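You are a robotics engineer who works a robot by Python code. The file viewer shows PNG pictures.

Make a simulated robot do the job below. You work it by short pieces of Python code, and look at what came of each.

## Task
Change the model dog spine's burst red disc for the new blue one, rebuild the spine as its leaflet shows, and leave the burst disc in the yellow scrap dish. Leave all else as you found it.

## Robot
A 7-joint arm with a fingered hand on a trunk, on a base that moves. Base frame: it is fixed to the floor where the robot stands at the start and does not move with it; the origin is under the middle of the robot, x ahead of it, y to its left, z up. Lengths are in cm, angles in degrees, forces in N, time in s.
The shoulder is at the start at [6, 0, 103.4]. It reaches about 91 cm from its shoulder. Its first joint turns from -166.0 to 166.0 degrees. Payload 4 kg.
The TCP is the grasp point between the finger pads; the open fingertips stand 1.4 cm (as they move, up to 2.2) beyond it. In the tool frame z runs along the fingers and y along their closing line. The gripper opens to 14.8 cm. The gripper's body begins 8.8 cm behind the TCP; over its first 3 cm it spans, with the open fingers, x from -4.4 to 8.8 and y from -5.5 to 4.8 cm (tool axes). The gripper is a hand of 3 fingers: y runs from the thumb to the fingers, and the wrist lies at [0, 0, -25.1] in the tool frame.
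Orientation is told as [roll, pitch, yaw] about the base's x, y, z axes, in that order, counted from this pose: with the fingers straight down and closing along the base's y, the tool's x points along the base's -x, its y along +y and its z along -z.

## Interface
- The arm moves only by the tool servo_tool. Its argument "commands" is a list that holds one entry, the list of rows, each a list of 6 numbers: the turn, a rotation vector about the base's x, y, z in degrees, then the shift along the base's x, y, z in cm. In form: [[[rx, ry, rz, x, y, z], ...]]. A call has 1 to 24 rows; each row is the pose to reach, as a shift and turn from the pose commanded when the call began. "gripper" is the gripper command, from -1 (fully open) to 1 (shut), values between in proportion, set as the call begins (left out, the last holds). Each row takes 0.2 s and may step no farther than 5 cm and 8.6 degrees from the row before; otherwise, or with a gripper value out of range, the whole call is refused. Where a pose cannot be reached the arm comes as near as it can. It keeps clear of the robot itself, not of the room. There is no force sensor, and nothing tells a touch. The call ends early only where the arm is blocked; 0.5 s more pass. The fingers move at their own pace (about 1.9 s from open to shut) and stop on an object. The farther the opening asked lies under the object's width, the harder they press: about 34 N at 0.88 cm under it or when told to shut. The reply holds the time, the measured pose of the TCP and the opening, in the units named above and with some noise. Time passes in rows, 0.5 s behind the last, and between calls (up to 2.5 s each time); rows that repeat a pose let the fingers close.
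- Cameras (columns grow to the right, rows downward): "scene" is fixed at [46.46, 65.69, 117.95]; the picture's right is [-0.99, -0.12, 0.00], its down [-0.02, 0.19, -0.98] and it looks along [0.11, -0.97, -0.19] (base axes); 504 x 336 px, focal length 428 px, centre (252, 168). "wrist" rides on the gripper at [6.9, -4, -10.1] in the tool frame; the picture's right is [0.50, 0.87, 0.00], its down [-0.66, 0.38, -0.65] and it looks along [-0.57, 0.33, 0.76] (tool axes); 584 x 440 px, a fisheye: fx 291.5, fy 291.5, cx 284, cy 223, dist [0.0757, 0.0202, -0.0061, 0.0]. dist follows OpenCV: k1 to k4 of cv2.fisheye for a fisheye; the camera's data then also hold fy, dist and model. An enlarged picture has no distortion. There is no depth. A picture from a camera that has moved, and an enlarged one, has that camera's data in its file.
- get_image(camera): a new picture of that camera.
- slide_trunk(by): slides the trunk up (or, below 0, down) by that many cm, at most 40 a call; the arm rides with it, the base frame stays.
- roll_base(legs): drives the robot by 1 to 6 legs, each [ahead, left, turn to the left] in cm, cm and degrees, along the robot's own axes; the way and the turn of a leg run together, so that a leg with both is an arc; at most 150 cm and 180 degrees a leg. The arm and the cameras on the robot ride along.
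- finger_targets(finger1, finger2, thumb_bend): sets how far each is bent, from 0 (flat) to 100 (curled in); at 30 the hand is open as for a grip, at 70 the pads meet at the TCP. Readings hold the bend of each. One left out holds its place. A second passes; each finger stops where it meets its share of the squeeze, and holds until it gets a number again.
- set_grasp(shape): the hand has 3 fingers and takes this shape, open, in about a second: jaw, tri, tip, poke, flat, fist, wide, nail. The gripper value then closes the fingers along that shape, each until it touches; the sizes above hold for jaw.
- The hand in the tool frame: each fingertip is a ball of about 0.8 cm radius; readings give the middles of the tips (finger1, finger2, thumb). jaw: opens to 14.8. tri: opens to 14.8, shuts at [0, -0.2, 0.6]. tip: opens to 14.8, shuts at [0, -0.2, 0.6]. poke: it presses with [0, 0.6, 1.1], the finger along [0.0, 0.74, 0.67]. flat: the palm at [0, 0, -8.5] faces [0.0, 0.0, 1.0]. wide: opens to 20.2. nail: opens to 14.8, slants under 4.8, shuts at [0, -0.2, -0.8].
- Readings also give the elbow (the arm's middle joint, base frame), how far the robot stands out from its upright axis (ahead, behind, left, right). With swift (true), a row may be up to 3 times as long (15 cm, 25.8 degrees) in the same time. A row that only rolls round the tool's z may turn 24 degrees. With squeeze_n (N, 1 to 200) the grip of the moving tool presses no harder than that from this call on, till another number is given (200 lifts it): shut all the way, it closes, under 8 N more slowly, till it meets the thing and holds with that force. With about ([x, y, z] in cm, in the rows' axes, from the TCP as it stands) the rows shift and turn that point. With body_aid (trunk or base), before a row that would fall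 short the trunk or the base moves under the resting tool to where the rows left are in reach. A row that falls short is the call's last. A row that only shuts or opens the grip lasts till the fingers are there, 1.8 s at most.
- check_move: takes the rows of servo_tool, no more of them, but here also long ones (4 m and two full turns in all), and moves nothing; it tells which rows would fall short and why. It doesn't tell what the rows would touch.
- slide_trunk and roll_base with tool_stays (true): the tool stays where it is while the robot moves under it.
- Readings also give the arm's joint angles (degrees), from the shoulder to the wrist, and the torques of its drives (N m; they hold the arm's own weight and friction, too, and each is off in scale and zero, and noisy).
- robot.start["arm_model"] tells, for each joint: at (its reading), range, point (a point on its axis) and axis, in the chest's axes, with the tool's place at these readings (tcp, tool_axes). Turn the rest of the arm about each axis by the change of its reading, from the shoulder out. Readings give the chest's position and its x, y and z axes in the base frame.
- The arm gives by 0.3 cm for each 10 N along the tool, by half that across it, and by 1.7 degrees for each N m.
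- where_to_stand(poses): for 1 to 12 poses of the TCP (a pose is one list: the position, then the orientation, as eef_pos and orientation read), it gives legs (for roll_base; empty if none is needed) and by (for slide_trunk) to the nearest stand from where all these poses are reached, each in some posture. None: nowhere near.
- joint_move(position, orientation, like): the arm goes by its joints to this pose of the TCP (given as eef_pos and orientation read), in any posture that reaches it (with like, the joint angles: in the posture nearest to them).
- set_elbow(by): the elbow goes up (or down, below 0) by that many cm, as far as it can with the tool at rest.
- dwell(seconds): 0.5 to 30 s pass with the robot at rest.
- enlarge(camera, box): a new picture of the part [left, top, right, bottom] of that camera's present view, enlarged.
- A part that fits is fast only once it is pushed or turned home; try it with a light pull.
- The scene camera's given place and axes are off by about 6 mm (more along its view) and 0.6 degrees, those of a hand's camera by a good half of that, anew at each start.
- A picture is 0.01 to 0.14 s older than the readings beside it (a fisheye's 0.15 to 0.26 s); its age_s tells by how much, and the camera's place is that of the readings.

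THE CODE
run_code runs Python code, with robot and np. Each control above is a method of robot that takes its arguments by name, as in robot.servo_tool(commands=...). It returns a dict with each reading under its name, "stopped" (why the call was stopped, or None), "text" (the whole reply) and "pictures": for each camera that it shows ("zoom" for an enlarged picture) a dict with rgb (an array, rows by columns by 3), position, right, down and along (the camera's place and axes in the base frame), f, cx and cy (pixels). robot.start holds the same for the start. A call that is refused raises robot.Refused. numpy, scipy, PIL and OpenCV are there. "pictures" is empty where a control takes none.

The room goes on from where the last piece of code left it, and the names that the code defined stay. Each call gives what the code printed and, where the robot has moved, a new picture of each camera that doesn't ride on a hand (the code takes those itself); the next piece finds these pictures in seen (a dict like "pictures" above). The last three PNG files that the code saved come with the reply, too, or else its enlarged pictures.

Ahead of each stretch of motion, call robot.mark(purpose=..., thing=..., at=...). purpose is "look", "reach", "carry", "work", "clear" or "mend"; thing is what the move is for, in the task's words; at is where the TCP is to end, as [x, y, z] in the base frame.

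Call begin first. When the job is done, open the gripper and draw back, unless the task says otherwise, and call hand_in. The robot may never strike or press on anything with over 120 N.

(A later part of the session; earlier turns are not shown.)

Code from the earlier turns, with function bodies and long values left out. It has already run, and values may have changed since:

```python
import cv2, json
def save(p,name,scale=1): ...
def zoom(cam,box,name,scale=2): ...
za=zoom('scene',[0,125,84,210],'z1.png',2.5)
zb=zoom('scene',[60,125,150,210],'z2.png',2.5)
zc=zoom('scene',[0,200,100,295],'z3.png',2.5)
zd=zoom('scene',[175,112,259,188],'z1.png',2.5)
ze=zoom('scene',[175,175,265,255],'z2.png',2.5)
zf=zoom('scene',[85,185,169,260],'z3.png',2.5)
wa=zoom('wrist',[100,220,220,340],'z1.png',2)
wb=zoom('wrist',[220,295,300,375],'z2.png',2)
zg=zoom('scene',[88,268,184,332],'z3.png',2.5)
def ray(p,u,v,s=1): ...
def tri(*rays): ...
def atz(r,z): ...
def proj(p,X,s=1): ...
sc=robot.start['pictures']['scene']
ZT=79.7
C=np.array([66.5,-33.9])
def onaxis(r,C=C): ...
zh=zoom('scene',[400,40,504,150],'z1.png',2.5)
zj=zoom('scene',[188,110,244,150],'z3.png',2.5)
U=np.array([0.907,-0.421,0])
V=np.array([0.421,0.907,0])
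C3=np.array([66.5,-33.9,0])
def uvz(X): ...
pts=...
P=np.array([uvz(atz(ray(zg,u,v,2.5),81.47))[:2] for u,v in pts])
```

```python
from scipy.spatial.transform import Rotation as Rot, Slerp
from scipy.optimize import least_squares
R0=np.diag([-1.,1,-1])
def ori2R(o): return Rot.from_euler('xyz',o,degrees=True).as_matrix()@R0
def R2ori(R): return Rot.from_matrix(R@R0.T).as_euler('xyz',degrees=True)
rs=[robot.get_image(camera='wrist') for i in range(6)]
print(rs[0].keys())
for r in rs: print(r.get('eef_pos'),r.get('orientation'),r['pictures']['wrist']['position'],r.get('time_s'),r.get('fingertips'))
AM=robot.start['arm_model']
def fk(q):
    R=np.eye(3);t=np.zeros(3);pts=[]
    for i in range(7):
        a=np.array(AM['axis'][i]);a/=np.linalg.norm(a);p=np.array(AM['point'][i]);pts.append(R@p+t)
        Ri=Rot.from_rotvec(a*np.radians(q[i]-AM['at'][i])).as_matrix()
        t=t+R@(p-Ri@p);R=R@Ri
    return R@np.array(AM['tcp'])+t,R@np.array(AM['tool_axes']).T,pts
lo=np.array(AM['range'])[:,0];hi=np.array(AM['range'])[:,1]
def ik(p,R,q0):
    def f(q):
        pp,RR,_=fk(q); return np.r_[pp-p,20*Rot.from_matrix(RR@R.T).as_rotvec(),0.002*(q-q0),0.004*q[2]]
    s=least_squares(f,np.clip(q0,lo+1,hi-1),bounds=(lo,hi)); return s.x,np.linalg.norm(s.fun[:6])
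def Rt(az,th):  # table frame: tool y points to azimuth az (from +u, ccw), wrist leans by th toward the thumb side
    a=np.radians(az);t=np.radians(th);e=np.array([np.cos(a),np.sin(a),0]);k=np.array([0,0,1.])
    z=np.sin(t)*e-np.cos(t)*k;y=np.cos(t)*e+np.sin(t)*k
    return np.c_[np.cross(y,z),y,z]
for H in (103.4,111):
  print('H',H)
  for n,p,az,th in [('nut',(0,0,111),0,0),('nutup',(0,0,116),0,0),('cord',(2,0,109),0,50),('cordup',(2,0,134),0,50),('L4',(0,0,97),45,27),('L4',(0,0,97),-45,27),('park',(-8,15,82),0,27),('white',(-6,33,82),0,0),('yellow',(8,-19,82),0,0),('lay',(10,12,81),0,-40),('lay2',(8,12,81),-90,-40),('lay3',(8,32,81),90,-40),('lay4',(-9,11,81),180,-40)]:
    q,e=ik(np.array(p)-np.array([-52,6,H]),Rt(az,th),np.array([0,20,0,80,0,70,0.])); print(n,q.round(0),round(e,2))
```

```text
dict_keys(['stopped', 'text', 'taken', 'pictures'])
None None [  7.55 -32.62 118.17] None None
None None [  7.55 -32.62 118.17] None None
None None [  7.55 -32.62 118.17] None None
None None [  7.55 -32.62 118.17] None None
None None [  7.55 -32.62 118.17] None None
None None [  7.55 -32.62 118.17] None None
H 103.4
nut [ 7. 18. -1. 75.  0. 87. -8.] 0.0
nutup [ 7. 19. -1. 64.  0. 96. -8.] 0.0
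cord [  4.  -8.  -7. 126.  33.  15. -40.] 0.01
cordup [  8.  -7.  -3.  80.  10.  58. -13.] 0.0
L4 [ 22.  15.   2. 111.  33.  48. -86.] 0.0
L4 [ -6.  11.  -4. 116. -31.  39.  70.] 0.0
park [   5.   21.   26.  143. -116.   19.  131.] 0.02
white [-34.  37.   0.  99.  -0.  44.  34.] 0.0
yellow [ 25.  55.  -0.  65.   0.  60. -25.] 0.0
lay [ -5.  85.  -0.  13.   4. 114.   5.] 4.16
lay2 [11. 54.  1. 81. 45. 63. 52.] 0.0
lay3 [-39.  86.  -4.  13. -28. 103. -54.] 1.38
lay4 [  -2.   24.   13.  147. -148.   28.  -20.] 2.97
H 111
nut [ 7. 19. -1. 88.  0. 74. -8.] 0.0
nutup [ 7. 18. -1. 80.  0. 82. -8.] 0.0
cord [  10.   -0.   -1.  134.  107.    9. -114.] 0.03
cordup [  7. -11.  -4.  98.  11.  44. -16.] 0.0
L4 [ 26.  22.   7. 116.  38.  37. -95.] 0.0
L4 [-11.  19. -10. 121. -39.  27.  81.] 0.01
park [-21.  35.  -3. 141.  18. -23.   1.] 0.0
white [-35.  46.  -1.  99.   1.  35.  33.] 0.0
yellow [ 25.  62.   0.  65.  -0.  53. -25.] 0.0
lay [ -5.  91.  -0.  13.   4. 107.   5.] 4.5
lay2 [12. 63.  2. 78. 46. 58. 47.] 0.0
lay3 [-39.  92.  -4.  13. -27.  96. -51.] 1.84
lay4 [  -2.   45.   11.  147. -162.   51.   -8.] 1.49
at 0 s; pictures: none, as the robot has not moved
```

```python
LOG=[]
def show(r,keys=('stopped','time_s','eef_pos','orientation','gripper_width','bend','fingertips','joint angles','joint torques')):
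    print({k:r.get(k) for k in keys})
robot.mark(purpose='reach',thing='brass nut on top of the spine',at=[66.5,-33.9,111.2])
r=robot.roll_base(legs=[[19.1,-4.9,-25]]); print(r['text']); LOG.append(r)
w1=robot.get_image(camera='wrist')['pictures']['wrist']; save(w1,'w.png',2)
```

```text
time_s: 2.1
eef_pos: [18.57, -40.85, 107.93]
orientation: [0.0, 0.0, -25.2]
gripper_width: 14.81
shape: jaw
bend: [30.0, 30.0, 30.0]
fingertips: [[7.17, 4.12, 0.57], [-7.13, 4.04, 0.55], [-0.1, -8.19, 0.58]]
joint angles: [30.0, -13.7, -36.0, 114.1, -8.2, 77.2, -153.4]
joint torques: [0.46, -2.99, 1.32, -6.57, -0.04, -0.01, -0.02]
elbow: [18.34, -8.51, 136.71]
trunk travel left (down, up): [-46.9, 12.1]
robot x, y, heading: [17.41, -8.92, -25.3]
stands out: [26.1, 34.8, 34.6, 37.6]
chest position: [17.55, -8.88, 103.24]
chest axes: [[0.9046, -0.4262, -0.0001], [0.4262, 0.9046, 0.0001], [0.0001, -0.0001, 1.0]]
at 2 s; pictures: scene, w.png
```

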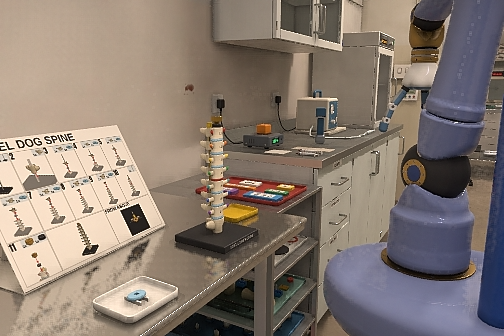

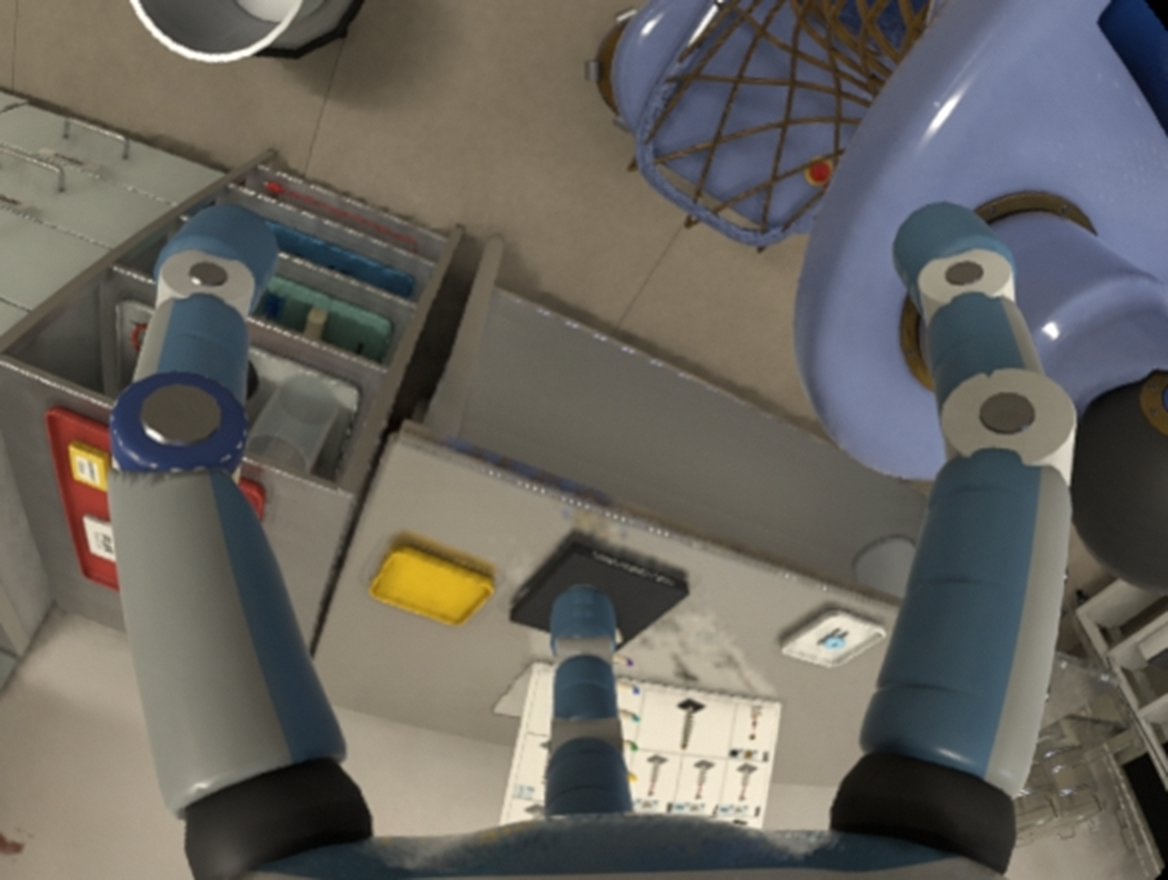

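```python
PHI=np.radians(-24.9); RB=Rot.from_rotvec([0,0,PHI]).as_matrix(); U=RB[:,0]; V=RB[:,1]
def B(p): return RB@np.array(p,float)+C3          # table frame -> base
def T(X): return RB.T@(np.array(X,float)-C3)
def meas(r): return T(r['eef_pos']), RB.T@ori2R(r['orientation'])
cmdp,cmdR=meas(LOG[-1])
PICS={}
def zoom(cam,box,name=None,scale=2,key=None):
    z=robot.enlarge(camera=cam,box=[int(round(b)) for b in box])['pictures']['zoom']; z['pose']=(cmdp.copy(),cmdR.copy()); z['read']=len(LOG)-1
    if name: save(z,name,scale)
    if key: PICS[key]=z
    return z
def wrist(name=None,scale=2,key=None):
    z=robot.get_image(camera='wrist')['pictures']['wrist']; z['pose']=(cmdp.copy(),cmdR.copy()); z['read']=len(LOG)-1
    if name: save(z,name,scale)
    if key: PICS[key]=z
    return z
PICS['w1a']=zoom('wrist',[230,250,360,340]); PICS['w1b']=zoom('wrist',[235,320,400,420]); PICS['w1c']=zoom('wrist',[380,290,455,345]); PICS['w1d']=zoom('wrist',[175,255,260,325])
def gv(w): return float(np.clip(1-2*w/14.8,-1,1))
def rows_from(poses):
    return [list(map(float,np.r_[np.degrees(Rot.from_matrix(RB@R@cmdR.T@RB.T).as_rotvec()),RB@(p-cmdp)])) for p,R in poses]
def run(poses,grip=None,quiet=False,**kw):
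    global cmdp,cmdR
    assert len(poses)<=24,len(poses)
    if grip is not None: kw['gripper']=grip
    r=robot.servo_tool(commands=[rows_from(poses)],**kw); LOG.append(r)
    cmdp,cmdR=poses[-1][0].copy(),poses[-1][1].copy(); r['cmd']=(cmdp.copy(),cmdR.copy())
    p,R=meas(r)
    if not quiet or r['stopped']:
        print('stopped',r['stopped'],'t',r['time_s'],'tcp',p,'err',p-cmdp,'rot err',np.degrees(Rot.from_matrix(R@cmdR.T).as_rotvec()),'w',r['gripper_width'])
        print('   bend',r['bend'],'tips',r['fingertips'],'q',r['joint angles'],'tau',r['joint torques'],'chest z',r['chest position'][2])
    return r
def ease(n): 
    s=np.linspace(0,1,n+1)[1:]; return s*s*(3-2*s)*0.7+0.3*s
def pose(p,az,th=0): return (np.array(p,float),Rt(az,th))
def spline(way,n,r=3.0):
    # way: list of [u,v,z,az,th]; corners rounded; eased; returns n rows of 5-vectors
    W=np.array(way,float); wgt=np.array([1,1,1,0.35,0.35])
    pts=[W[0]]
    for i in range(1,len(W)-1):
        a,b,c=W[i-1],W[i],W[i+1]; la=np.linalg.norm((b-a)*wgt); lc=np.linalg.norm((c-b)*wgt)
        ri=r[i-1] if hasattr(r,'__len__') else r
        p0=b+(a-b)*min(0.5,ri/la); p2=b+(c-b)*min(0.5,ri/lc)
        for t in np.linspace(0,1,9): pts.append((1-t)**2*p0+2*t*(1-t)*b+t*t*p2)
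    pts.append(W[-1]); P=np.array(pts)
    d=np.r_[0,np.cumsum(np.linalg.norm(np.diff(P,axis=0)*wgt,axis=1))]; d+=np.arange(len(d))*1e-9
    return np.array([[np.interp(s*d[-1],d,P[:,k]) for k in range(5)] for s in ease(n)])
def poses(rows): return [pose(x[:3],x[3],x[4]) for x in rows]
def steps(ps):
    pp,RR=cmdp,cmdR;a=b=0
    for p,R in ps:
        a=max(a,np.linalg.norm(p-pp));b=max(b,np.degrees(Rot.from_matrix(R@RR.T).magnitude()));pp,RR=p,R
    return round(a,2),round(b,2)
print(cmdp)
ps=poses(spline([[*cmdp,89.7,0],[-24,-17,116,20,0],[-8,-4,117.5,-50,0]],23,r=10)); print(steps(ps))
print(robot.check_move(commands=[rows_from(ps)])['text'])
r=run(ps,grip=gv(9))
w2=wrist('w.png',2,'w2')
```

```text
[-40.55 -26.48 107.93]
(np.float64(2.4), np.float64(8.24))
every row is in reach
fingertips at the last pose, as now bent (base frame): [[65.4, -36.2, 117.0], [51.7, -39.9, 117.0], [55.4, -26.2, 117.0]]
stopped None t 7.2 tcp [ -8.19  -3.86 117.45] err [-0.19  0.14 -0.05] rot err [ 0.04  0.42 -0.1 ] w 9.08
   bend [46.0, 46.0, 46.0] tips [[4.55, 2.67, 0.52], [-4.56, 2.7, 0.56], [0.02, -5.32, 0.63]] q [14.0, 10.5, 7.4, 73.8, -1.3, 96.1, 42.9] tau [0.62, -10.45, 0.44, -6.36, 0.13, -0.07, -0.07] chest z 103.24
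at 7 s; pictures: scene, w.png
```

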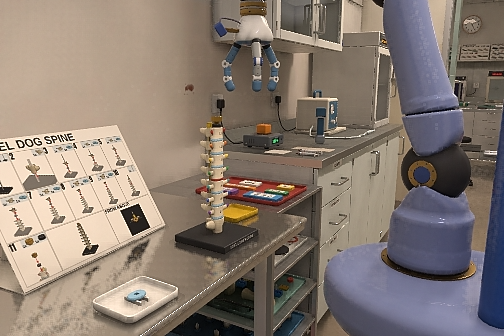

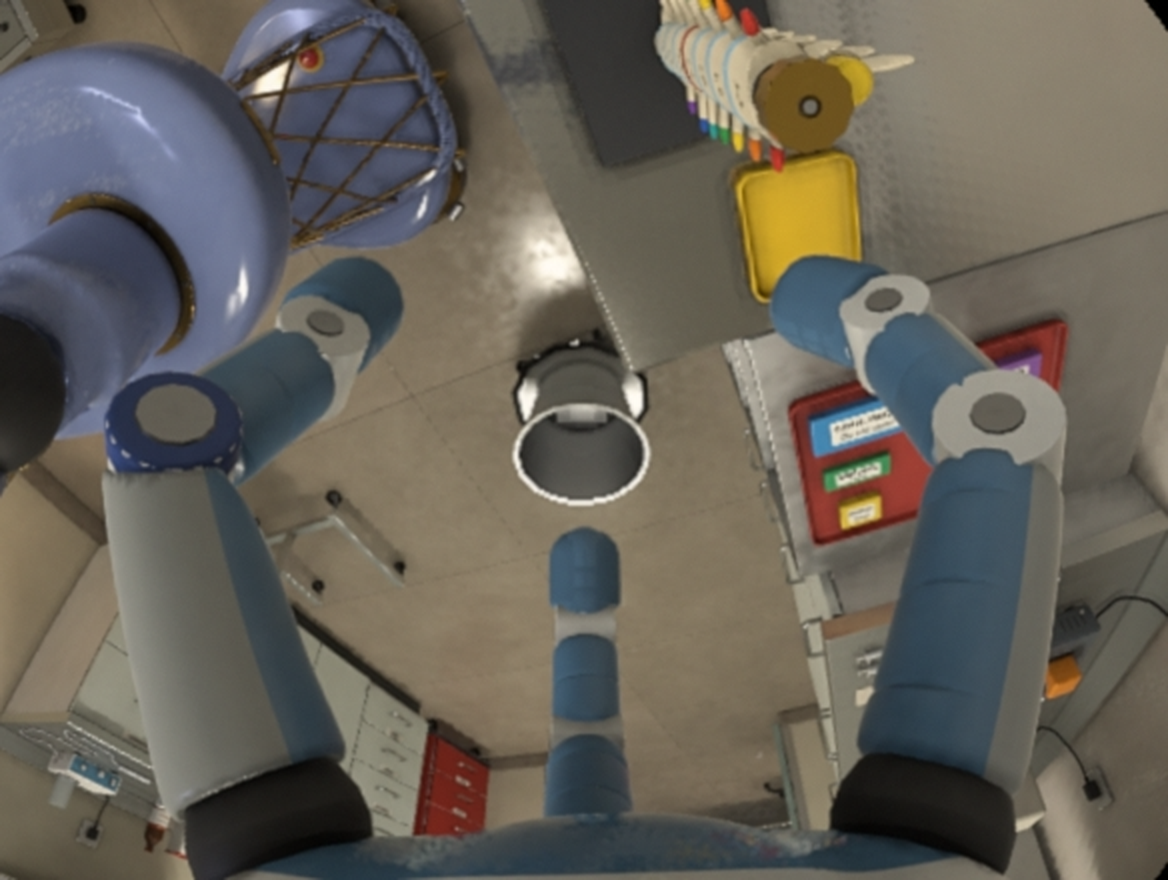

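```python
a=zoom('wrist',[320,0,465,100],'z1.png',2,'w2a')
b=zoom('scene',[205,20,295,140],'z2.png',2.5,'s2a')
c=zoom('wrist',[230,0,440,200],'z3.png',2,'w2b')
```

```text
at 7 s; pictures: z1.png, z2.png, z3.png
```

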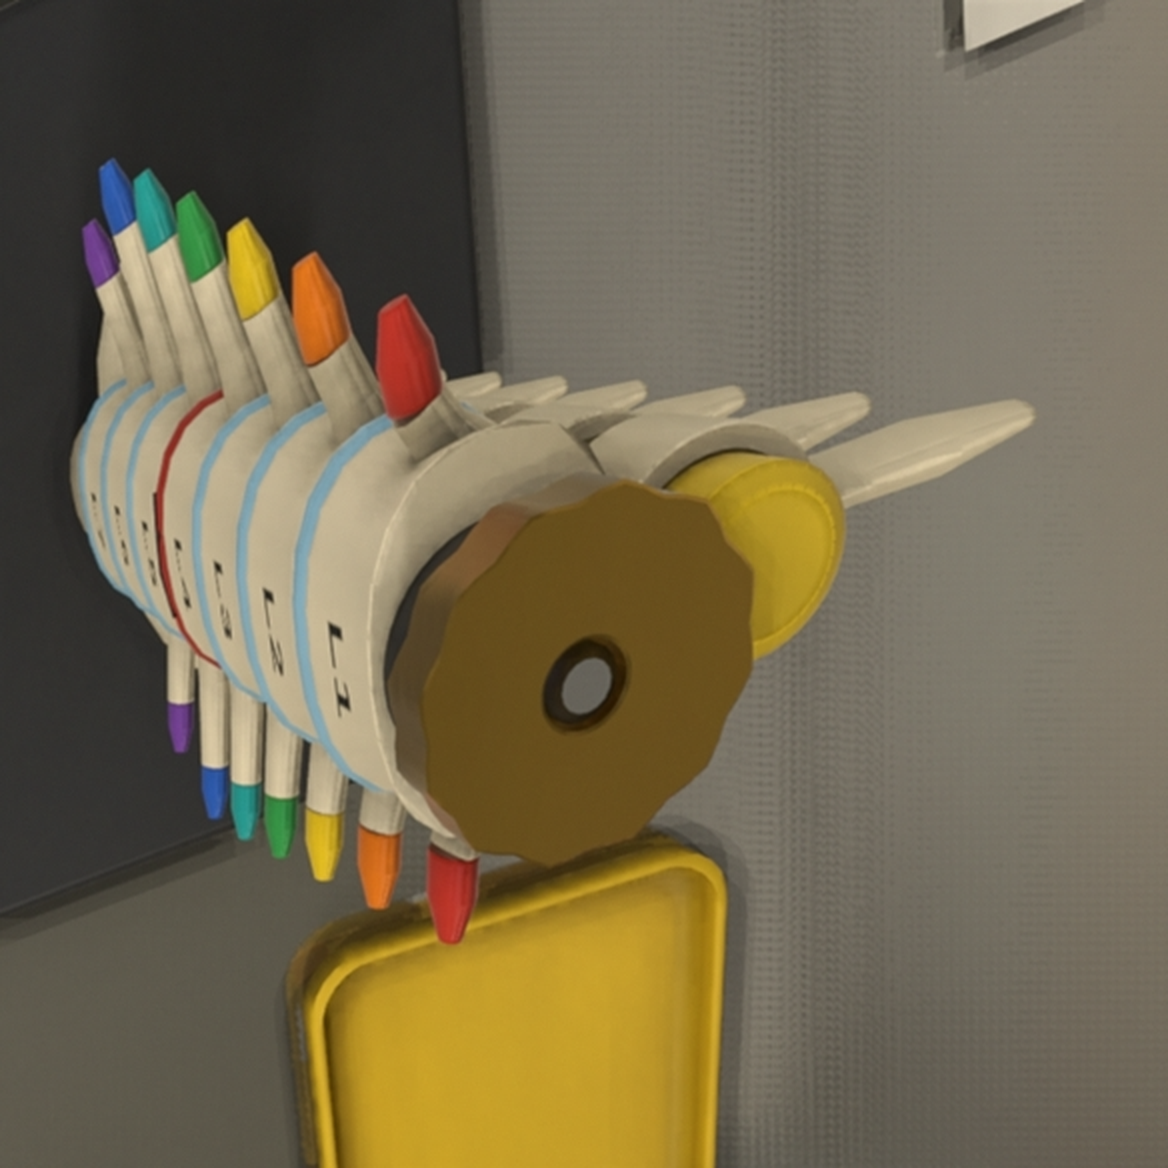

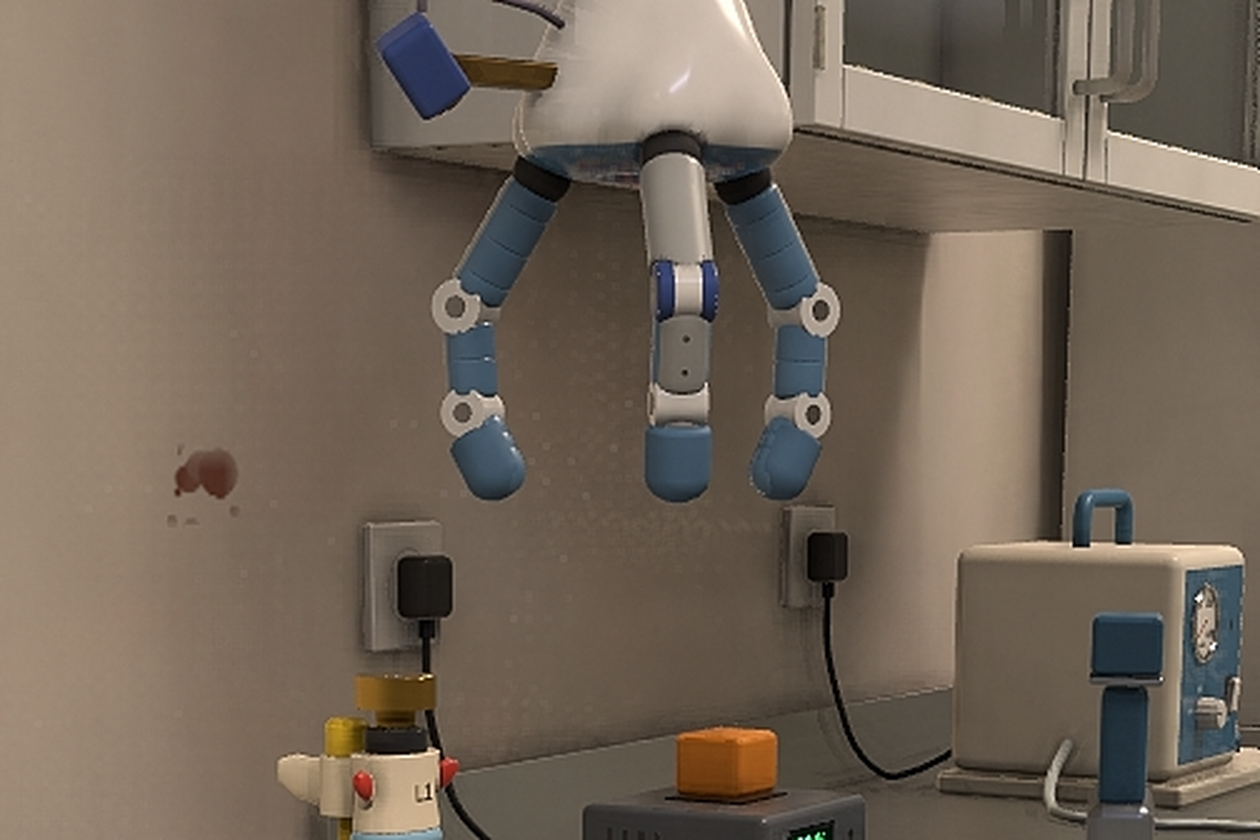

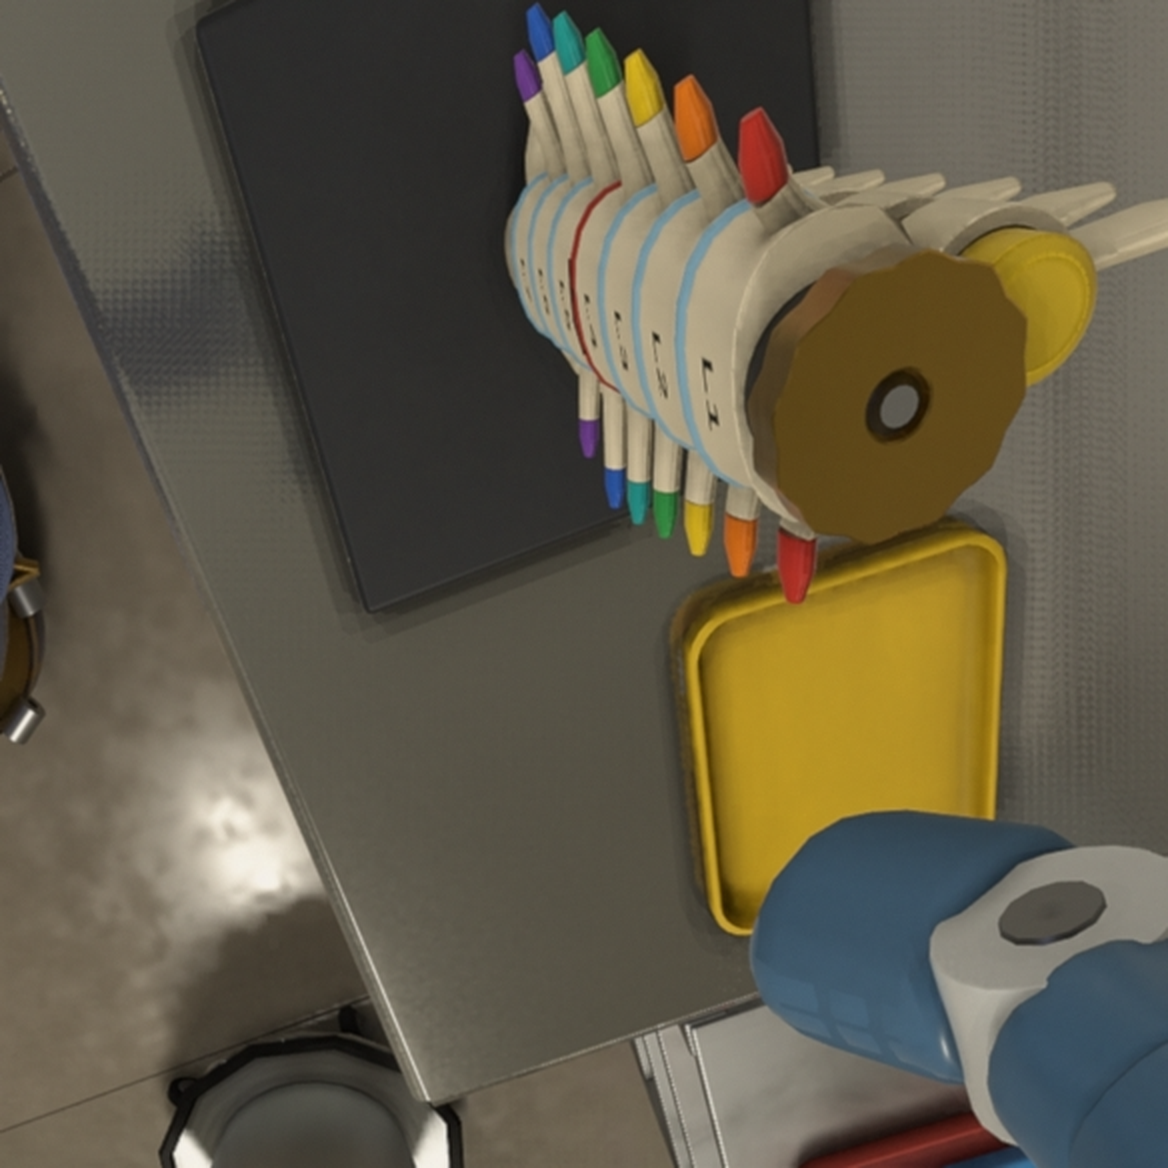

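```python
def triT(*rays):
    x,e=tri(*rays); return T(x),e
print('rod tip',triT(ray(PICS['w2a'],586,686,2),ray(zj,646,135,2.5)))
print('L1 left tip',triT(ray(PICS['w2a'],400,297,2),ray(zj,527,448,2.5)))
print('L1 right tip',triT(ray(PICS['w2a'],450,940,2),ray(zj,826,402,2.5)))
print('L1 spinous',triT(ray(PICS['w2a'],1033,412,2),ray(zj,289,415,2.5)))
print('stand corners',triT(ray(PICS['w2b'],368,610,2),ray(ze,1033,570,2.5),ray(wa,478,320,2)),triT(ray(PICS['w2b'],200,28,2),ray(ze,680,762,2.5),ray(wa,943,622,2)))
x0=triT(ray(PICS['w2a'],586,686,2),ray(zj,646,135,2.5))[0]
ps=poses(spline([[*cmdp,-50,0],[x0[0],x0[1],116.5,-150,0],[x0[0],x0[1],114.0,-168,0]],19,r=4)); print(steps(ps))
r=run(ps,grip=gv(5))
w3=wrist('w.png',2,'w3')
a=zoom('wrist',[215,90,365,240],'z1.png',2,'w3a')
b=zoom('scene',[175,85,259,141],'z2.png',2.5,'s3a')
```

```text
rod tip (array([  0.46,  -1.01, 110.26]), array([0.1, 0.1]))
L1 left tip (array([  0.07,   1.87, 106.99]), array([0.09, 0.09]))
L1 right tip (array([ -0.03,  -3.8 , 107.02]), array([0.11, 0.11]))
L1 spinous (array([  5.73,  -1.06, 106.77]), array([0.1, 0.1]))
stand corners (array([-7.14, -7.78, 81.31]), array([0.55, 0.18, 0.64])) (array([-7.11,  6.98, 81.26]), array([0.59, 0.29, 0.71]))
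(np.float64(0.76), np.float64(8.41))
stopped None t 11.7 tcp [  0.47  -0.99 114.05] err [0.01 0.02 0.05] rot err [ 0.15  0.24 -0.1 ] w 5.16
   bend [56.0, 56.0, 56.0] tips [[2.83, 1.68, 0.61], [-2.97, 1.68, 0.62], [-0.05, -3.26, 0.54]] q [0.5, 25.5, -4.7, 58.5, 2.2, 96.3, 163.2] tau [0.4, -14.42, -0.06, -6.45, 0.02, -0.06, -0.07] chest z 103.23
at 12 s; pictures: scene, w.png, z1.png, z2.png
```

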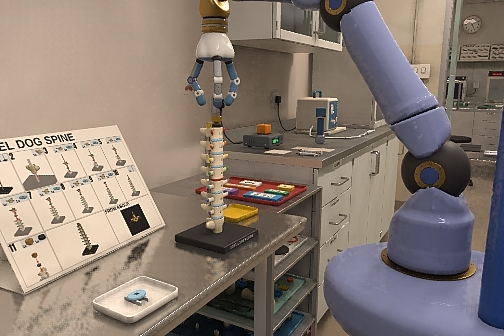

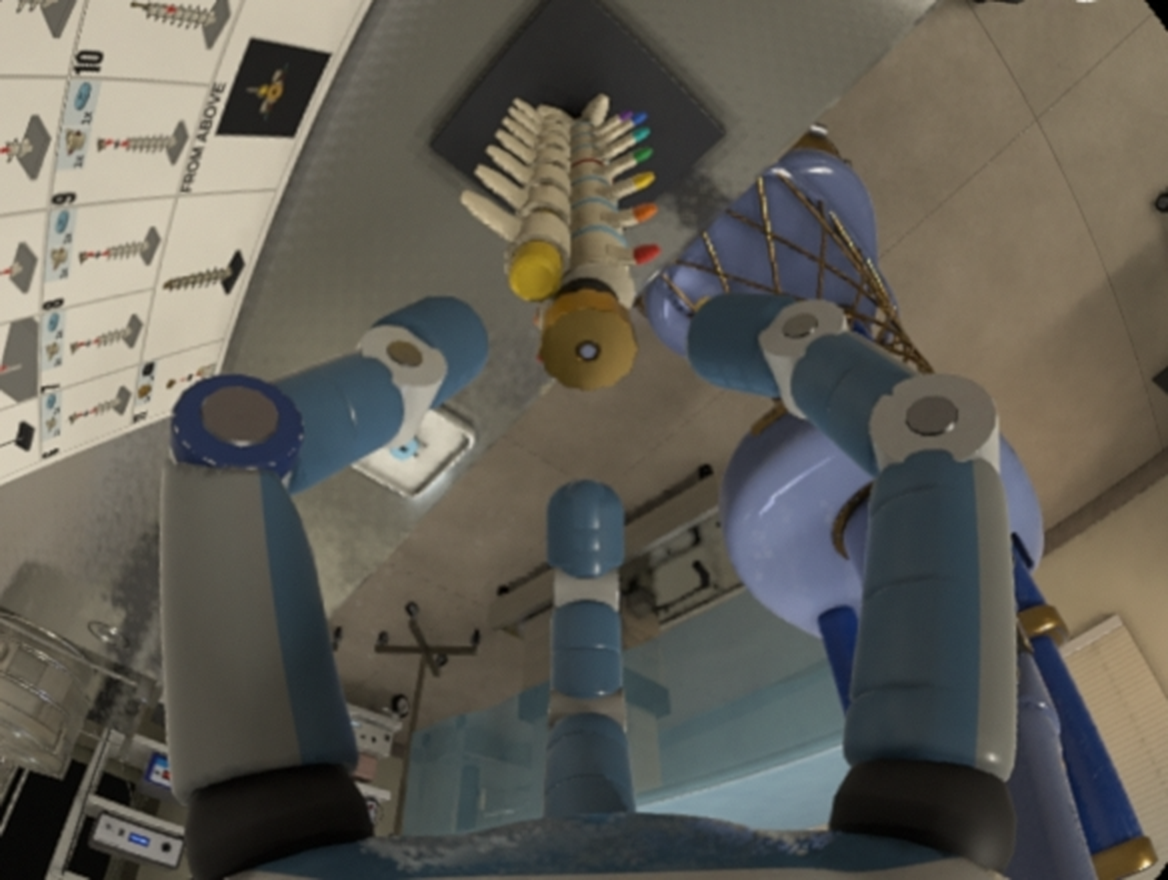

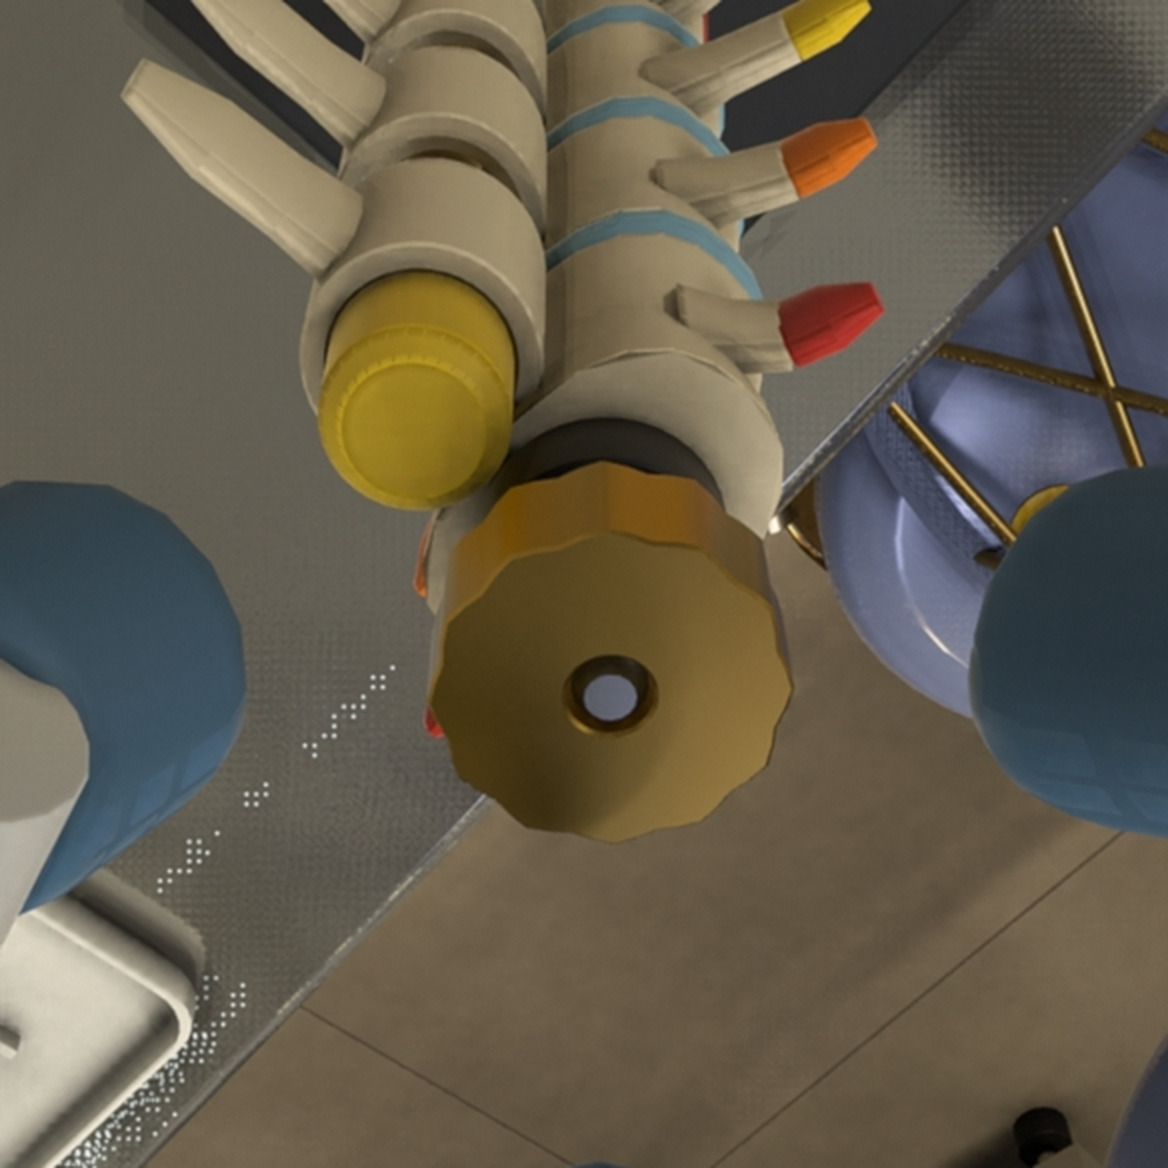

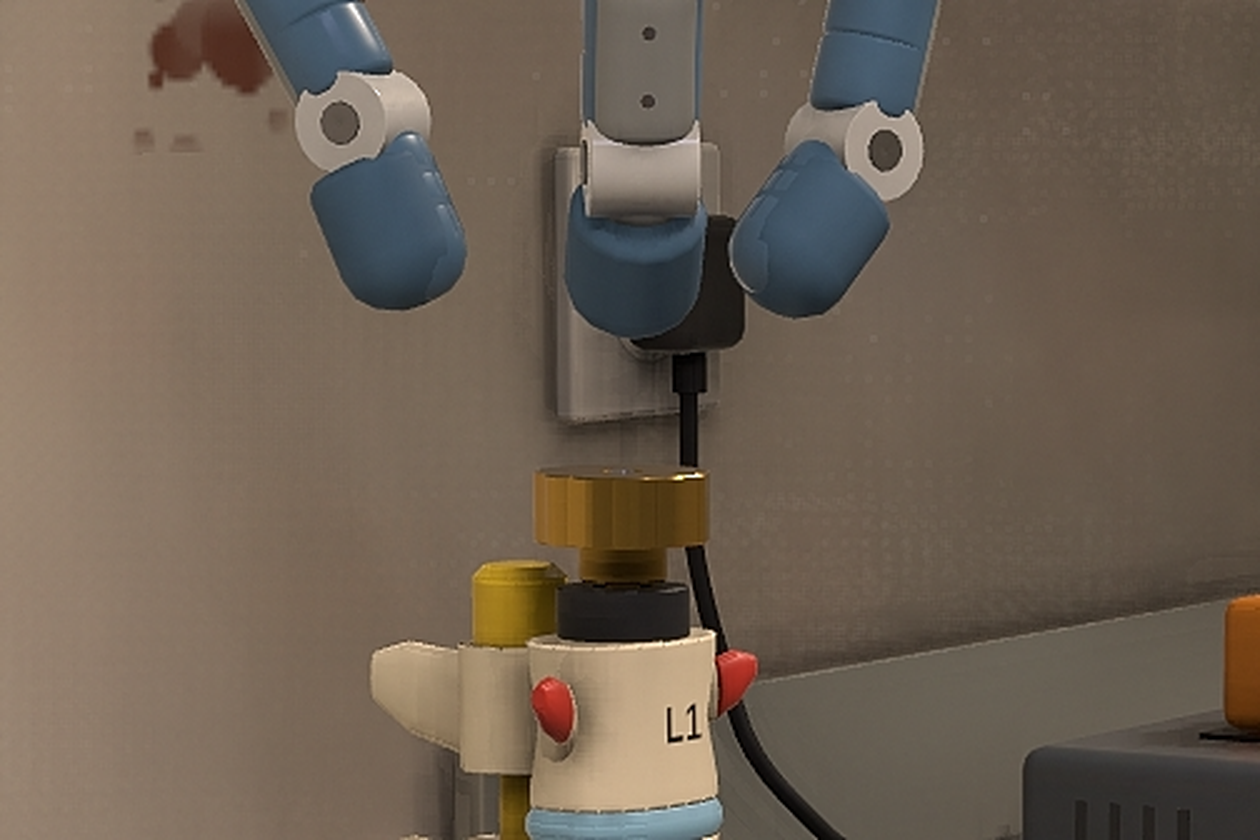

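```python
a=zoom('wrist',[205,0,370,140],'z1.png',2,'w3b')
b=zoom('wrist',[20,10,180,170],'z2.png',2,'w3c')
save(PICS['w1b'],'z3.png',2)
c=zoom('wrist',[165,190,245,260],None,2,'w3d')
```

```text
at 12 s; pictures: z1.png, z2.png, z3.png
```

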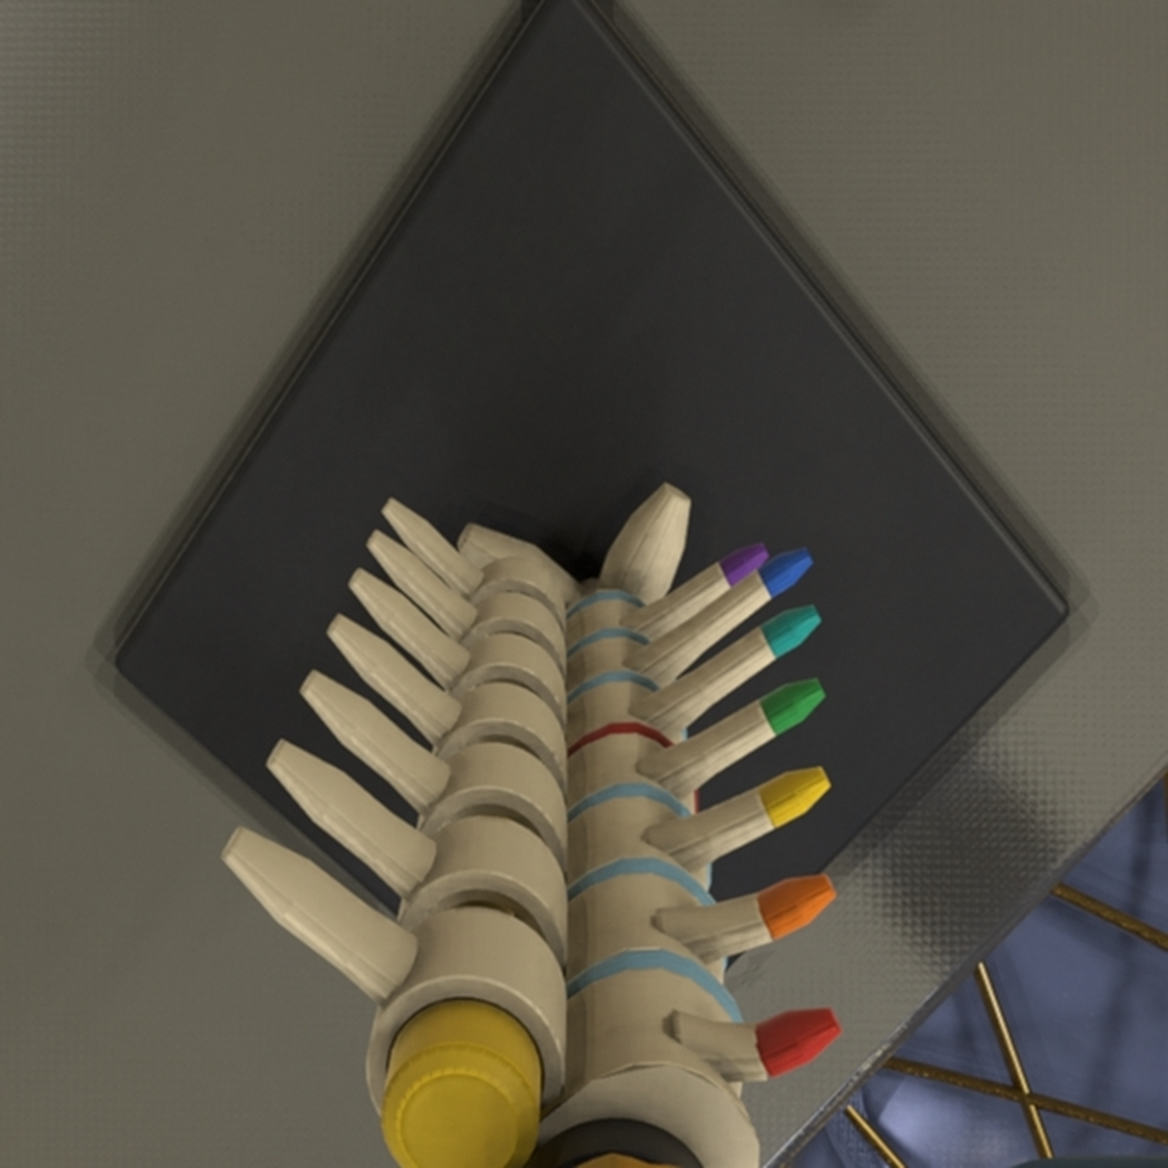

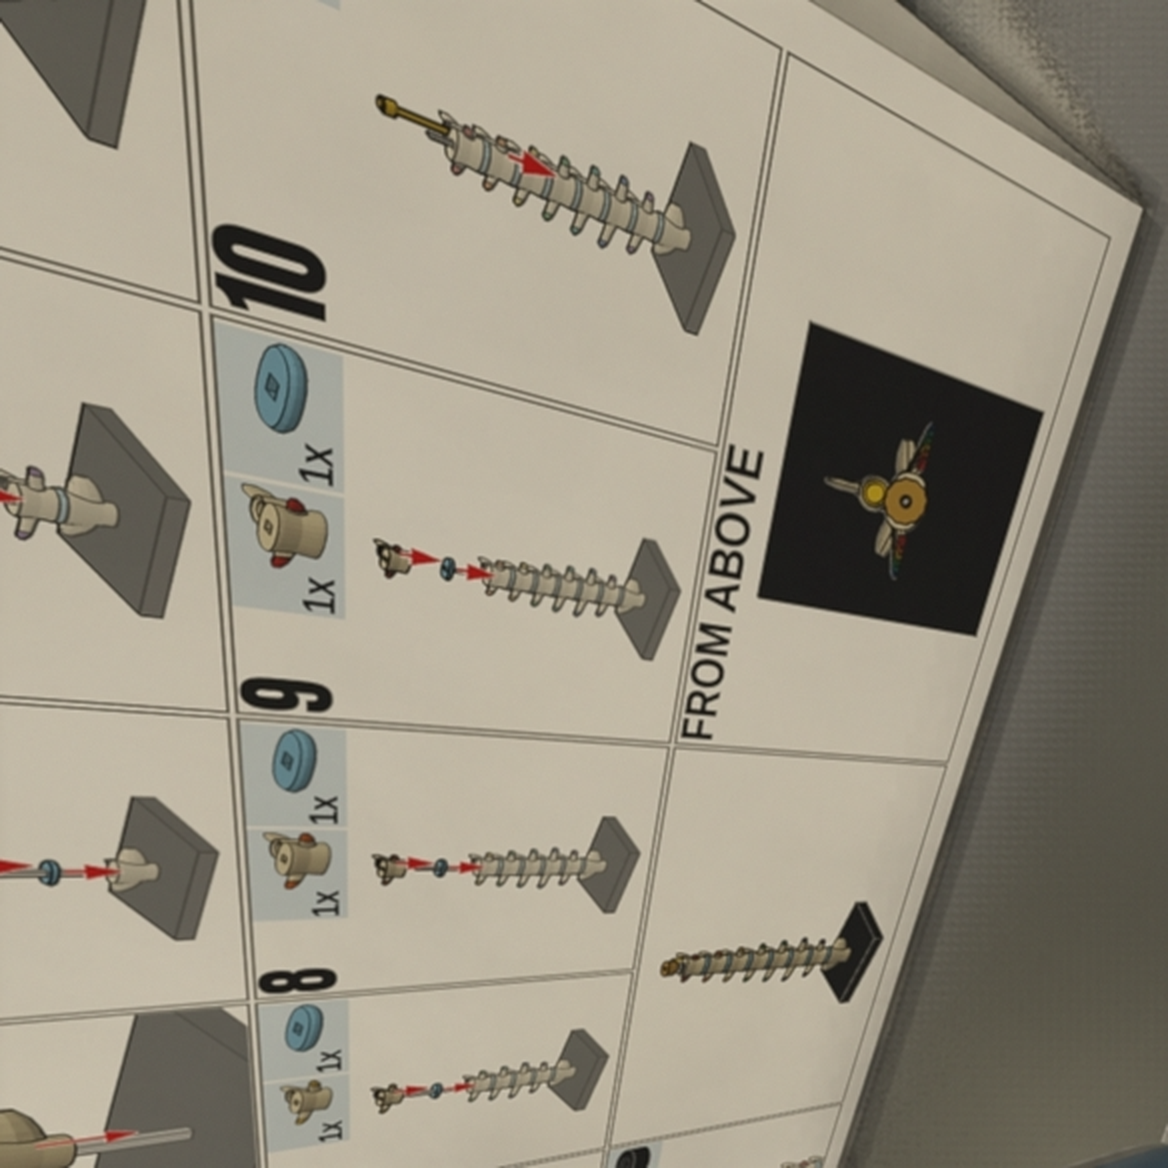

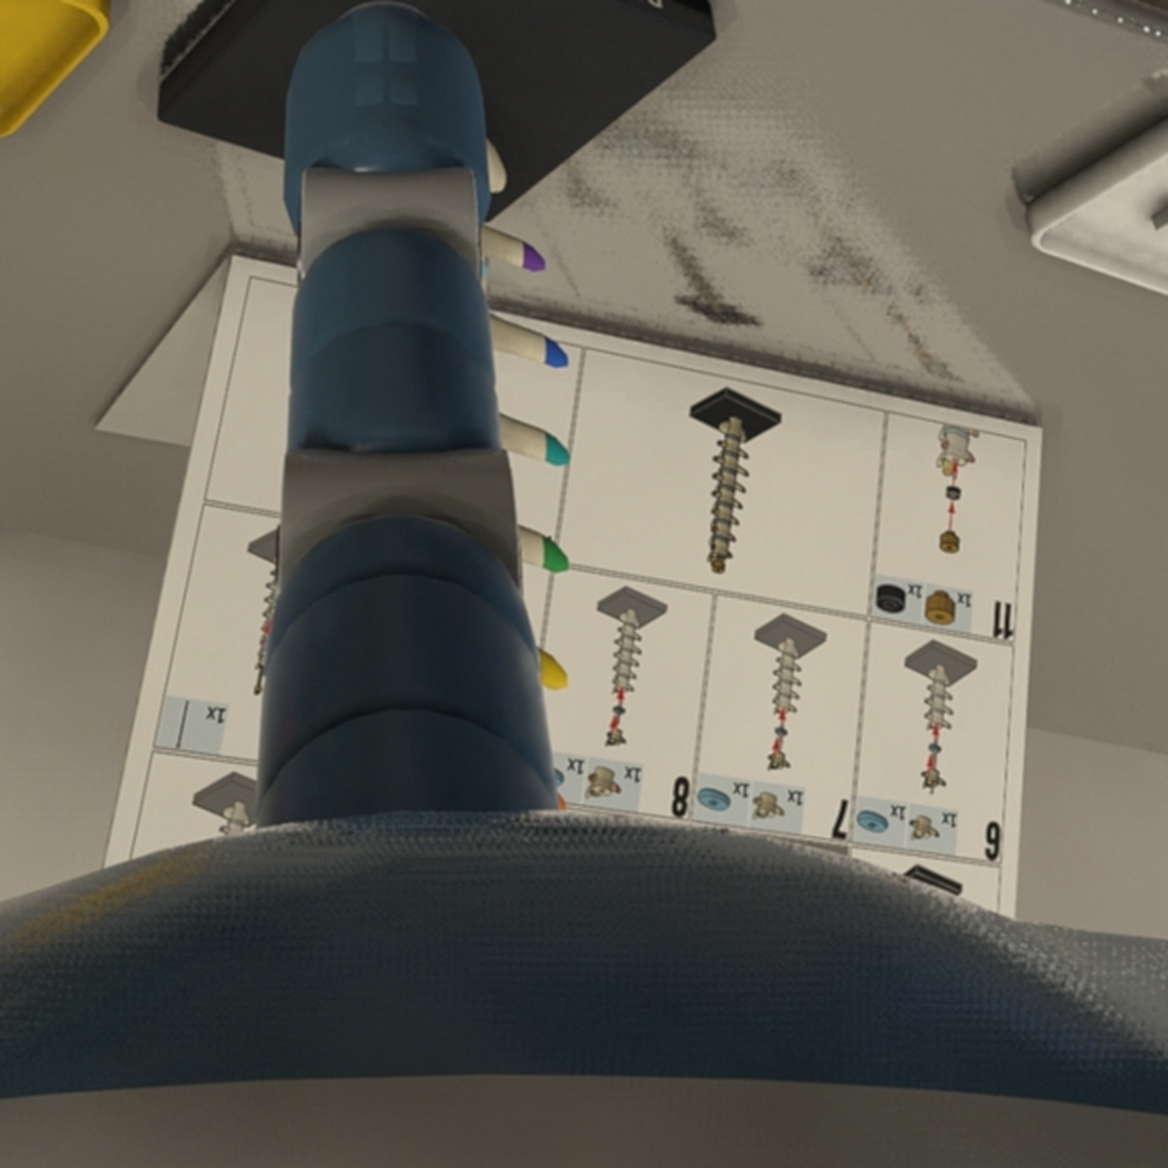

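```python
for z in (wa,wb): z['read']=-1
PICS.update(wa=wa,wb=wb,za=za,zb=zb,zc=zc,zd=zd,ze=ze,zf=zf,zg=zg,zj=zj)
def readof(p): return robot.start if p['read']==-1 else LOG[p['read']]
def iswrist(p): return np.linalg.norm(np.array(p['position'])-[46.46,65.69,117.95])>1
OBS={
'a':[('zf',1022,433),('w3c',1109,238),('w1b',250,277)],
'b':[('zf',549,656),('w3c',946,764),('w1b',583,350)],
'c':[('zf',368,280),('w3c',672,746),('w1b',554,568)],
'd':[('zf',863,103),('w3c',784,51),('w1b',205,503)],
'e':[('zf',555,286),('w3c',758,597)],'f':[('zf',764,208),('w3c',810,321)],'g':[('zf',892,475),('w3c',1043,412)],'h':[('zf',692,571),('w3c',976,635)],
'i':[('zf',60,386),('w3c',632,972),('w1b',714,594)],
'j':[('zc',557,623),('w3c',839,1104),('w1b',887,412)],
'k':[('zc',241,773),('w1b',1025,440),('wb',226,940)],
'leafcorner':[('zf',1059,447),('w3c',1143,208),('w1b',232,256),('w2a',967,50)],
'rod':[('w2a',586,686),('w3a',610,697),('zj',646,135)],
'cordtop':[('w3a',411,423),('zj',492,265)],
'nr':[('ze',1033,570),('wa',478,320),('w2b',368,608),('w3b',1064,610)],
'nl':[('ze',680,762),('wa',943,622),('w2b',201,28),('w1b',716,35)],
'fl':[('ze',157,630),('wa',592,792),('w3b',119,662)],
'hole':[('zg',639,338),('wb',648,601)],
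'L1r':[('w2a',450,940),('zj',826,402),('w3a',876,297)],
'L1s':[('w2a',1031,411),('zj',290,400),('w3a',132,85)],
'L4r':[('w2a',280,855),('zd',756,610),('w3b',821,688)],
'L4l':[('w2a',188,194),('zd',536,672),('w1b',567,565)],
}
# the camera's given axes in the tool frame
def camR(p): return np.c_[p['right'],p['down'],p['along']]
def orth(M): u,s,vt=np.linalg.svd(M); return u@vt
z=PICS['w3a'];rd=readof(z);Rr=ori2R(rd['orientation']); print(Rr.T@(z['position']-np.array(rd['eef_pos'])),Rr.T@camR(z))
z=PICS['w2a'];rd=readof(z);Rr=ori2R(rd['orientation']); print(Rr.T@(z['position']-np.array(rd['eef_pos'])),Rr.T@camR(z))
SR=orth(camR(zd)); print(camR(zd),camR(zh),camR(zj))
CAL=np.zeros(12)
def corr(p,cal=None,dp=None):
    cal=CAL if cal is None else cal
    R=orth(camR(p)); o=np.array(p['position'],float)
    k=0 if iswrist(p) else 6
    if k==6: R=SR
    o=o+R@cal[k:k+3]; R=R@Rot.from_rotvec(np.radians(cal[k+3:k+6])).as_matrix()
    if dp is not None and k==0:
        e=np.array(readof(p)['eef_pos']); Q=Rot.from_rotvec(np.radians(dp[3:])).as_matrix(); o=e+Q@(o-e)+dp[:3]; R=Q@R
    q=dict(p); q.update(position=o,right=R[:,0],down=R[:,1],along=R[:,2]); return q
def sc_of(k): return 2 if iswrist(PICS[k]) else 2.5
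def BA(OBS,verbose=True):
    names=list(OBS); reads=sorted({PICS[k]['read'] for n in names for k,_,_ in OBS[n] if iswrist(PICS[k])})
    X0=[tri(*[ray(PICS[k],u,v,sc_of(k)) for k,u,v in OBS[n]])[0] for n in names]
    def f(x):
        cal=x[:12]; dp=x[12:12+6*len(reads)].reshape(-1,6); X=x[12+6*len(reads):].reshape(-1,3); res=[]; cache={}
        for n,Xi in zip(names,X):
            for k,u,v in OBS[n]:
                if k not in cache:
                    p=PICS[k]; cache[k]=corr(p,cal,dp[reads.index(p['read'])] if iswrist(p) else None)
                res+=list((proj(cache[k],Xi,sc_of(k))-[u,v])/(2.0 if len(n)==1 or n in('rod','hole') else 4))
        return np.r_[res,cal/np.array([.3,.3,.3,.35,.35,.35,.6,.6,.9,.6,.6,.6]),(dp/np.array([.05,.05,.05,.1,.1,.1])).ravel()]
    s=least_squares(f,np.r_[np.zeros(12+6*len(reads)),np.ravel(X0)],loss='soft_l1')
    X=s.x[12+6*len(reads):].reshape(-1,3); cov=np.linalg.inv(s.jac.T@s.jac)
    if verbose:
        print('cost',s.cost,'n',len(s.fun),'cal',s.x[:12],'sd',np.sqrt(np.diag(cov))[:12]); print(s.x[12:12+6*len(reads)].reshape(-1,6))
        for n,Xi in zip(names,X): print(n,T(Xi))
    return s.x[:12],dict(zip(names,[T(x) for x in X]))
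CAL,PT=BA(OBS)
```

```text
[  7.01  -3.87 -10.27] [[ 0.5  -0.66 -0.57]
 [ 0.87  0.38  0.33]
 [-0.   -0.65  0.76]]
[  6.74  -3.79 -10.38] [[ 0.5  -0.66 -0.56]
 [ 0.87  0.38  0.33]
 [-0.   -0.65  0.76]]
[[-0.99 -0.02  0.11]
 [-0.12  0.19 -0.97]
 [ 0.   -0.98 -0.19]] [[-0.99 -0.02  0.11]
 [-0.12  0.19 -0.97]
 [ 0.   -0.98 -0.19]] [[-0.99 -0.02  0.11]
 [-0.12  0.19 -0.97]
 [ 0.   -0.98 -0.19]]
cost 11.06196135827353 n 162 cal [-0.32 -0.2  -0.07 -0.35 -0.5   0.22 -0.2  -0.32  0.57 -0.09  0.37 -0.32] sd [0.07 0.22 0.24 0.08 0.12 0.14 0.39 0.43 0.36 0.2  0.22 0.11]
[[-0.01  0.   -0.01  0.    0.04  0.05]
 [ 0.01 -0.02  0.01 -0.01 -0.04 -0.12]
 [ 0.01  0.01 -0.   -0.    0.01  0.01]
 [-0.01  0.    0.    0.01 -0.    0.01]]
a [17.12  0.65 81.21]
b [15.42 16.64 81.25]
c [19.72 17.12 88.81]
d [21.44  1.11 88.81]
e [19.46 12.4  87.49]
f [20.2   5.58 87.49]
g [16.82  5.25 81.58]
h [16.08 12.04 81.53]
i [18.92 25.16 88.85]
j [13.7  32.75 81.24]
k [12.89 40.66 81.19]
leafcorner [16.87 -0.36 80.62]
rod [ -0.06  -0.83 110.35]
cordtop [  2.08  -0.9  108.77]
nr [-7.46 -8.08 81.67]
nl [-7.32  6.58 81.66]
fl [ 7.46  6.41 81.72]
hole [-6.47 32.45 81.66]
L1r [ -0.56  -3.65 107.11]
L1s [  5.03  -0.91 107.03]
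L4r [-0.62 -4.84 97.54]
L4l [-0.47  3.19 97.53]
at 12 s; pictures: none, as the robot has not moved
```

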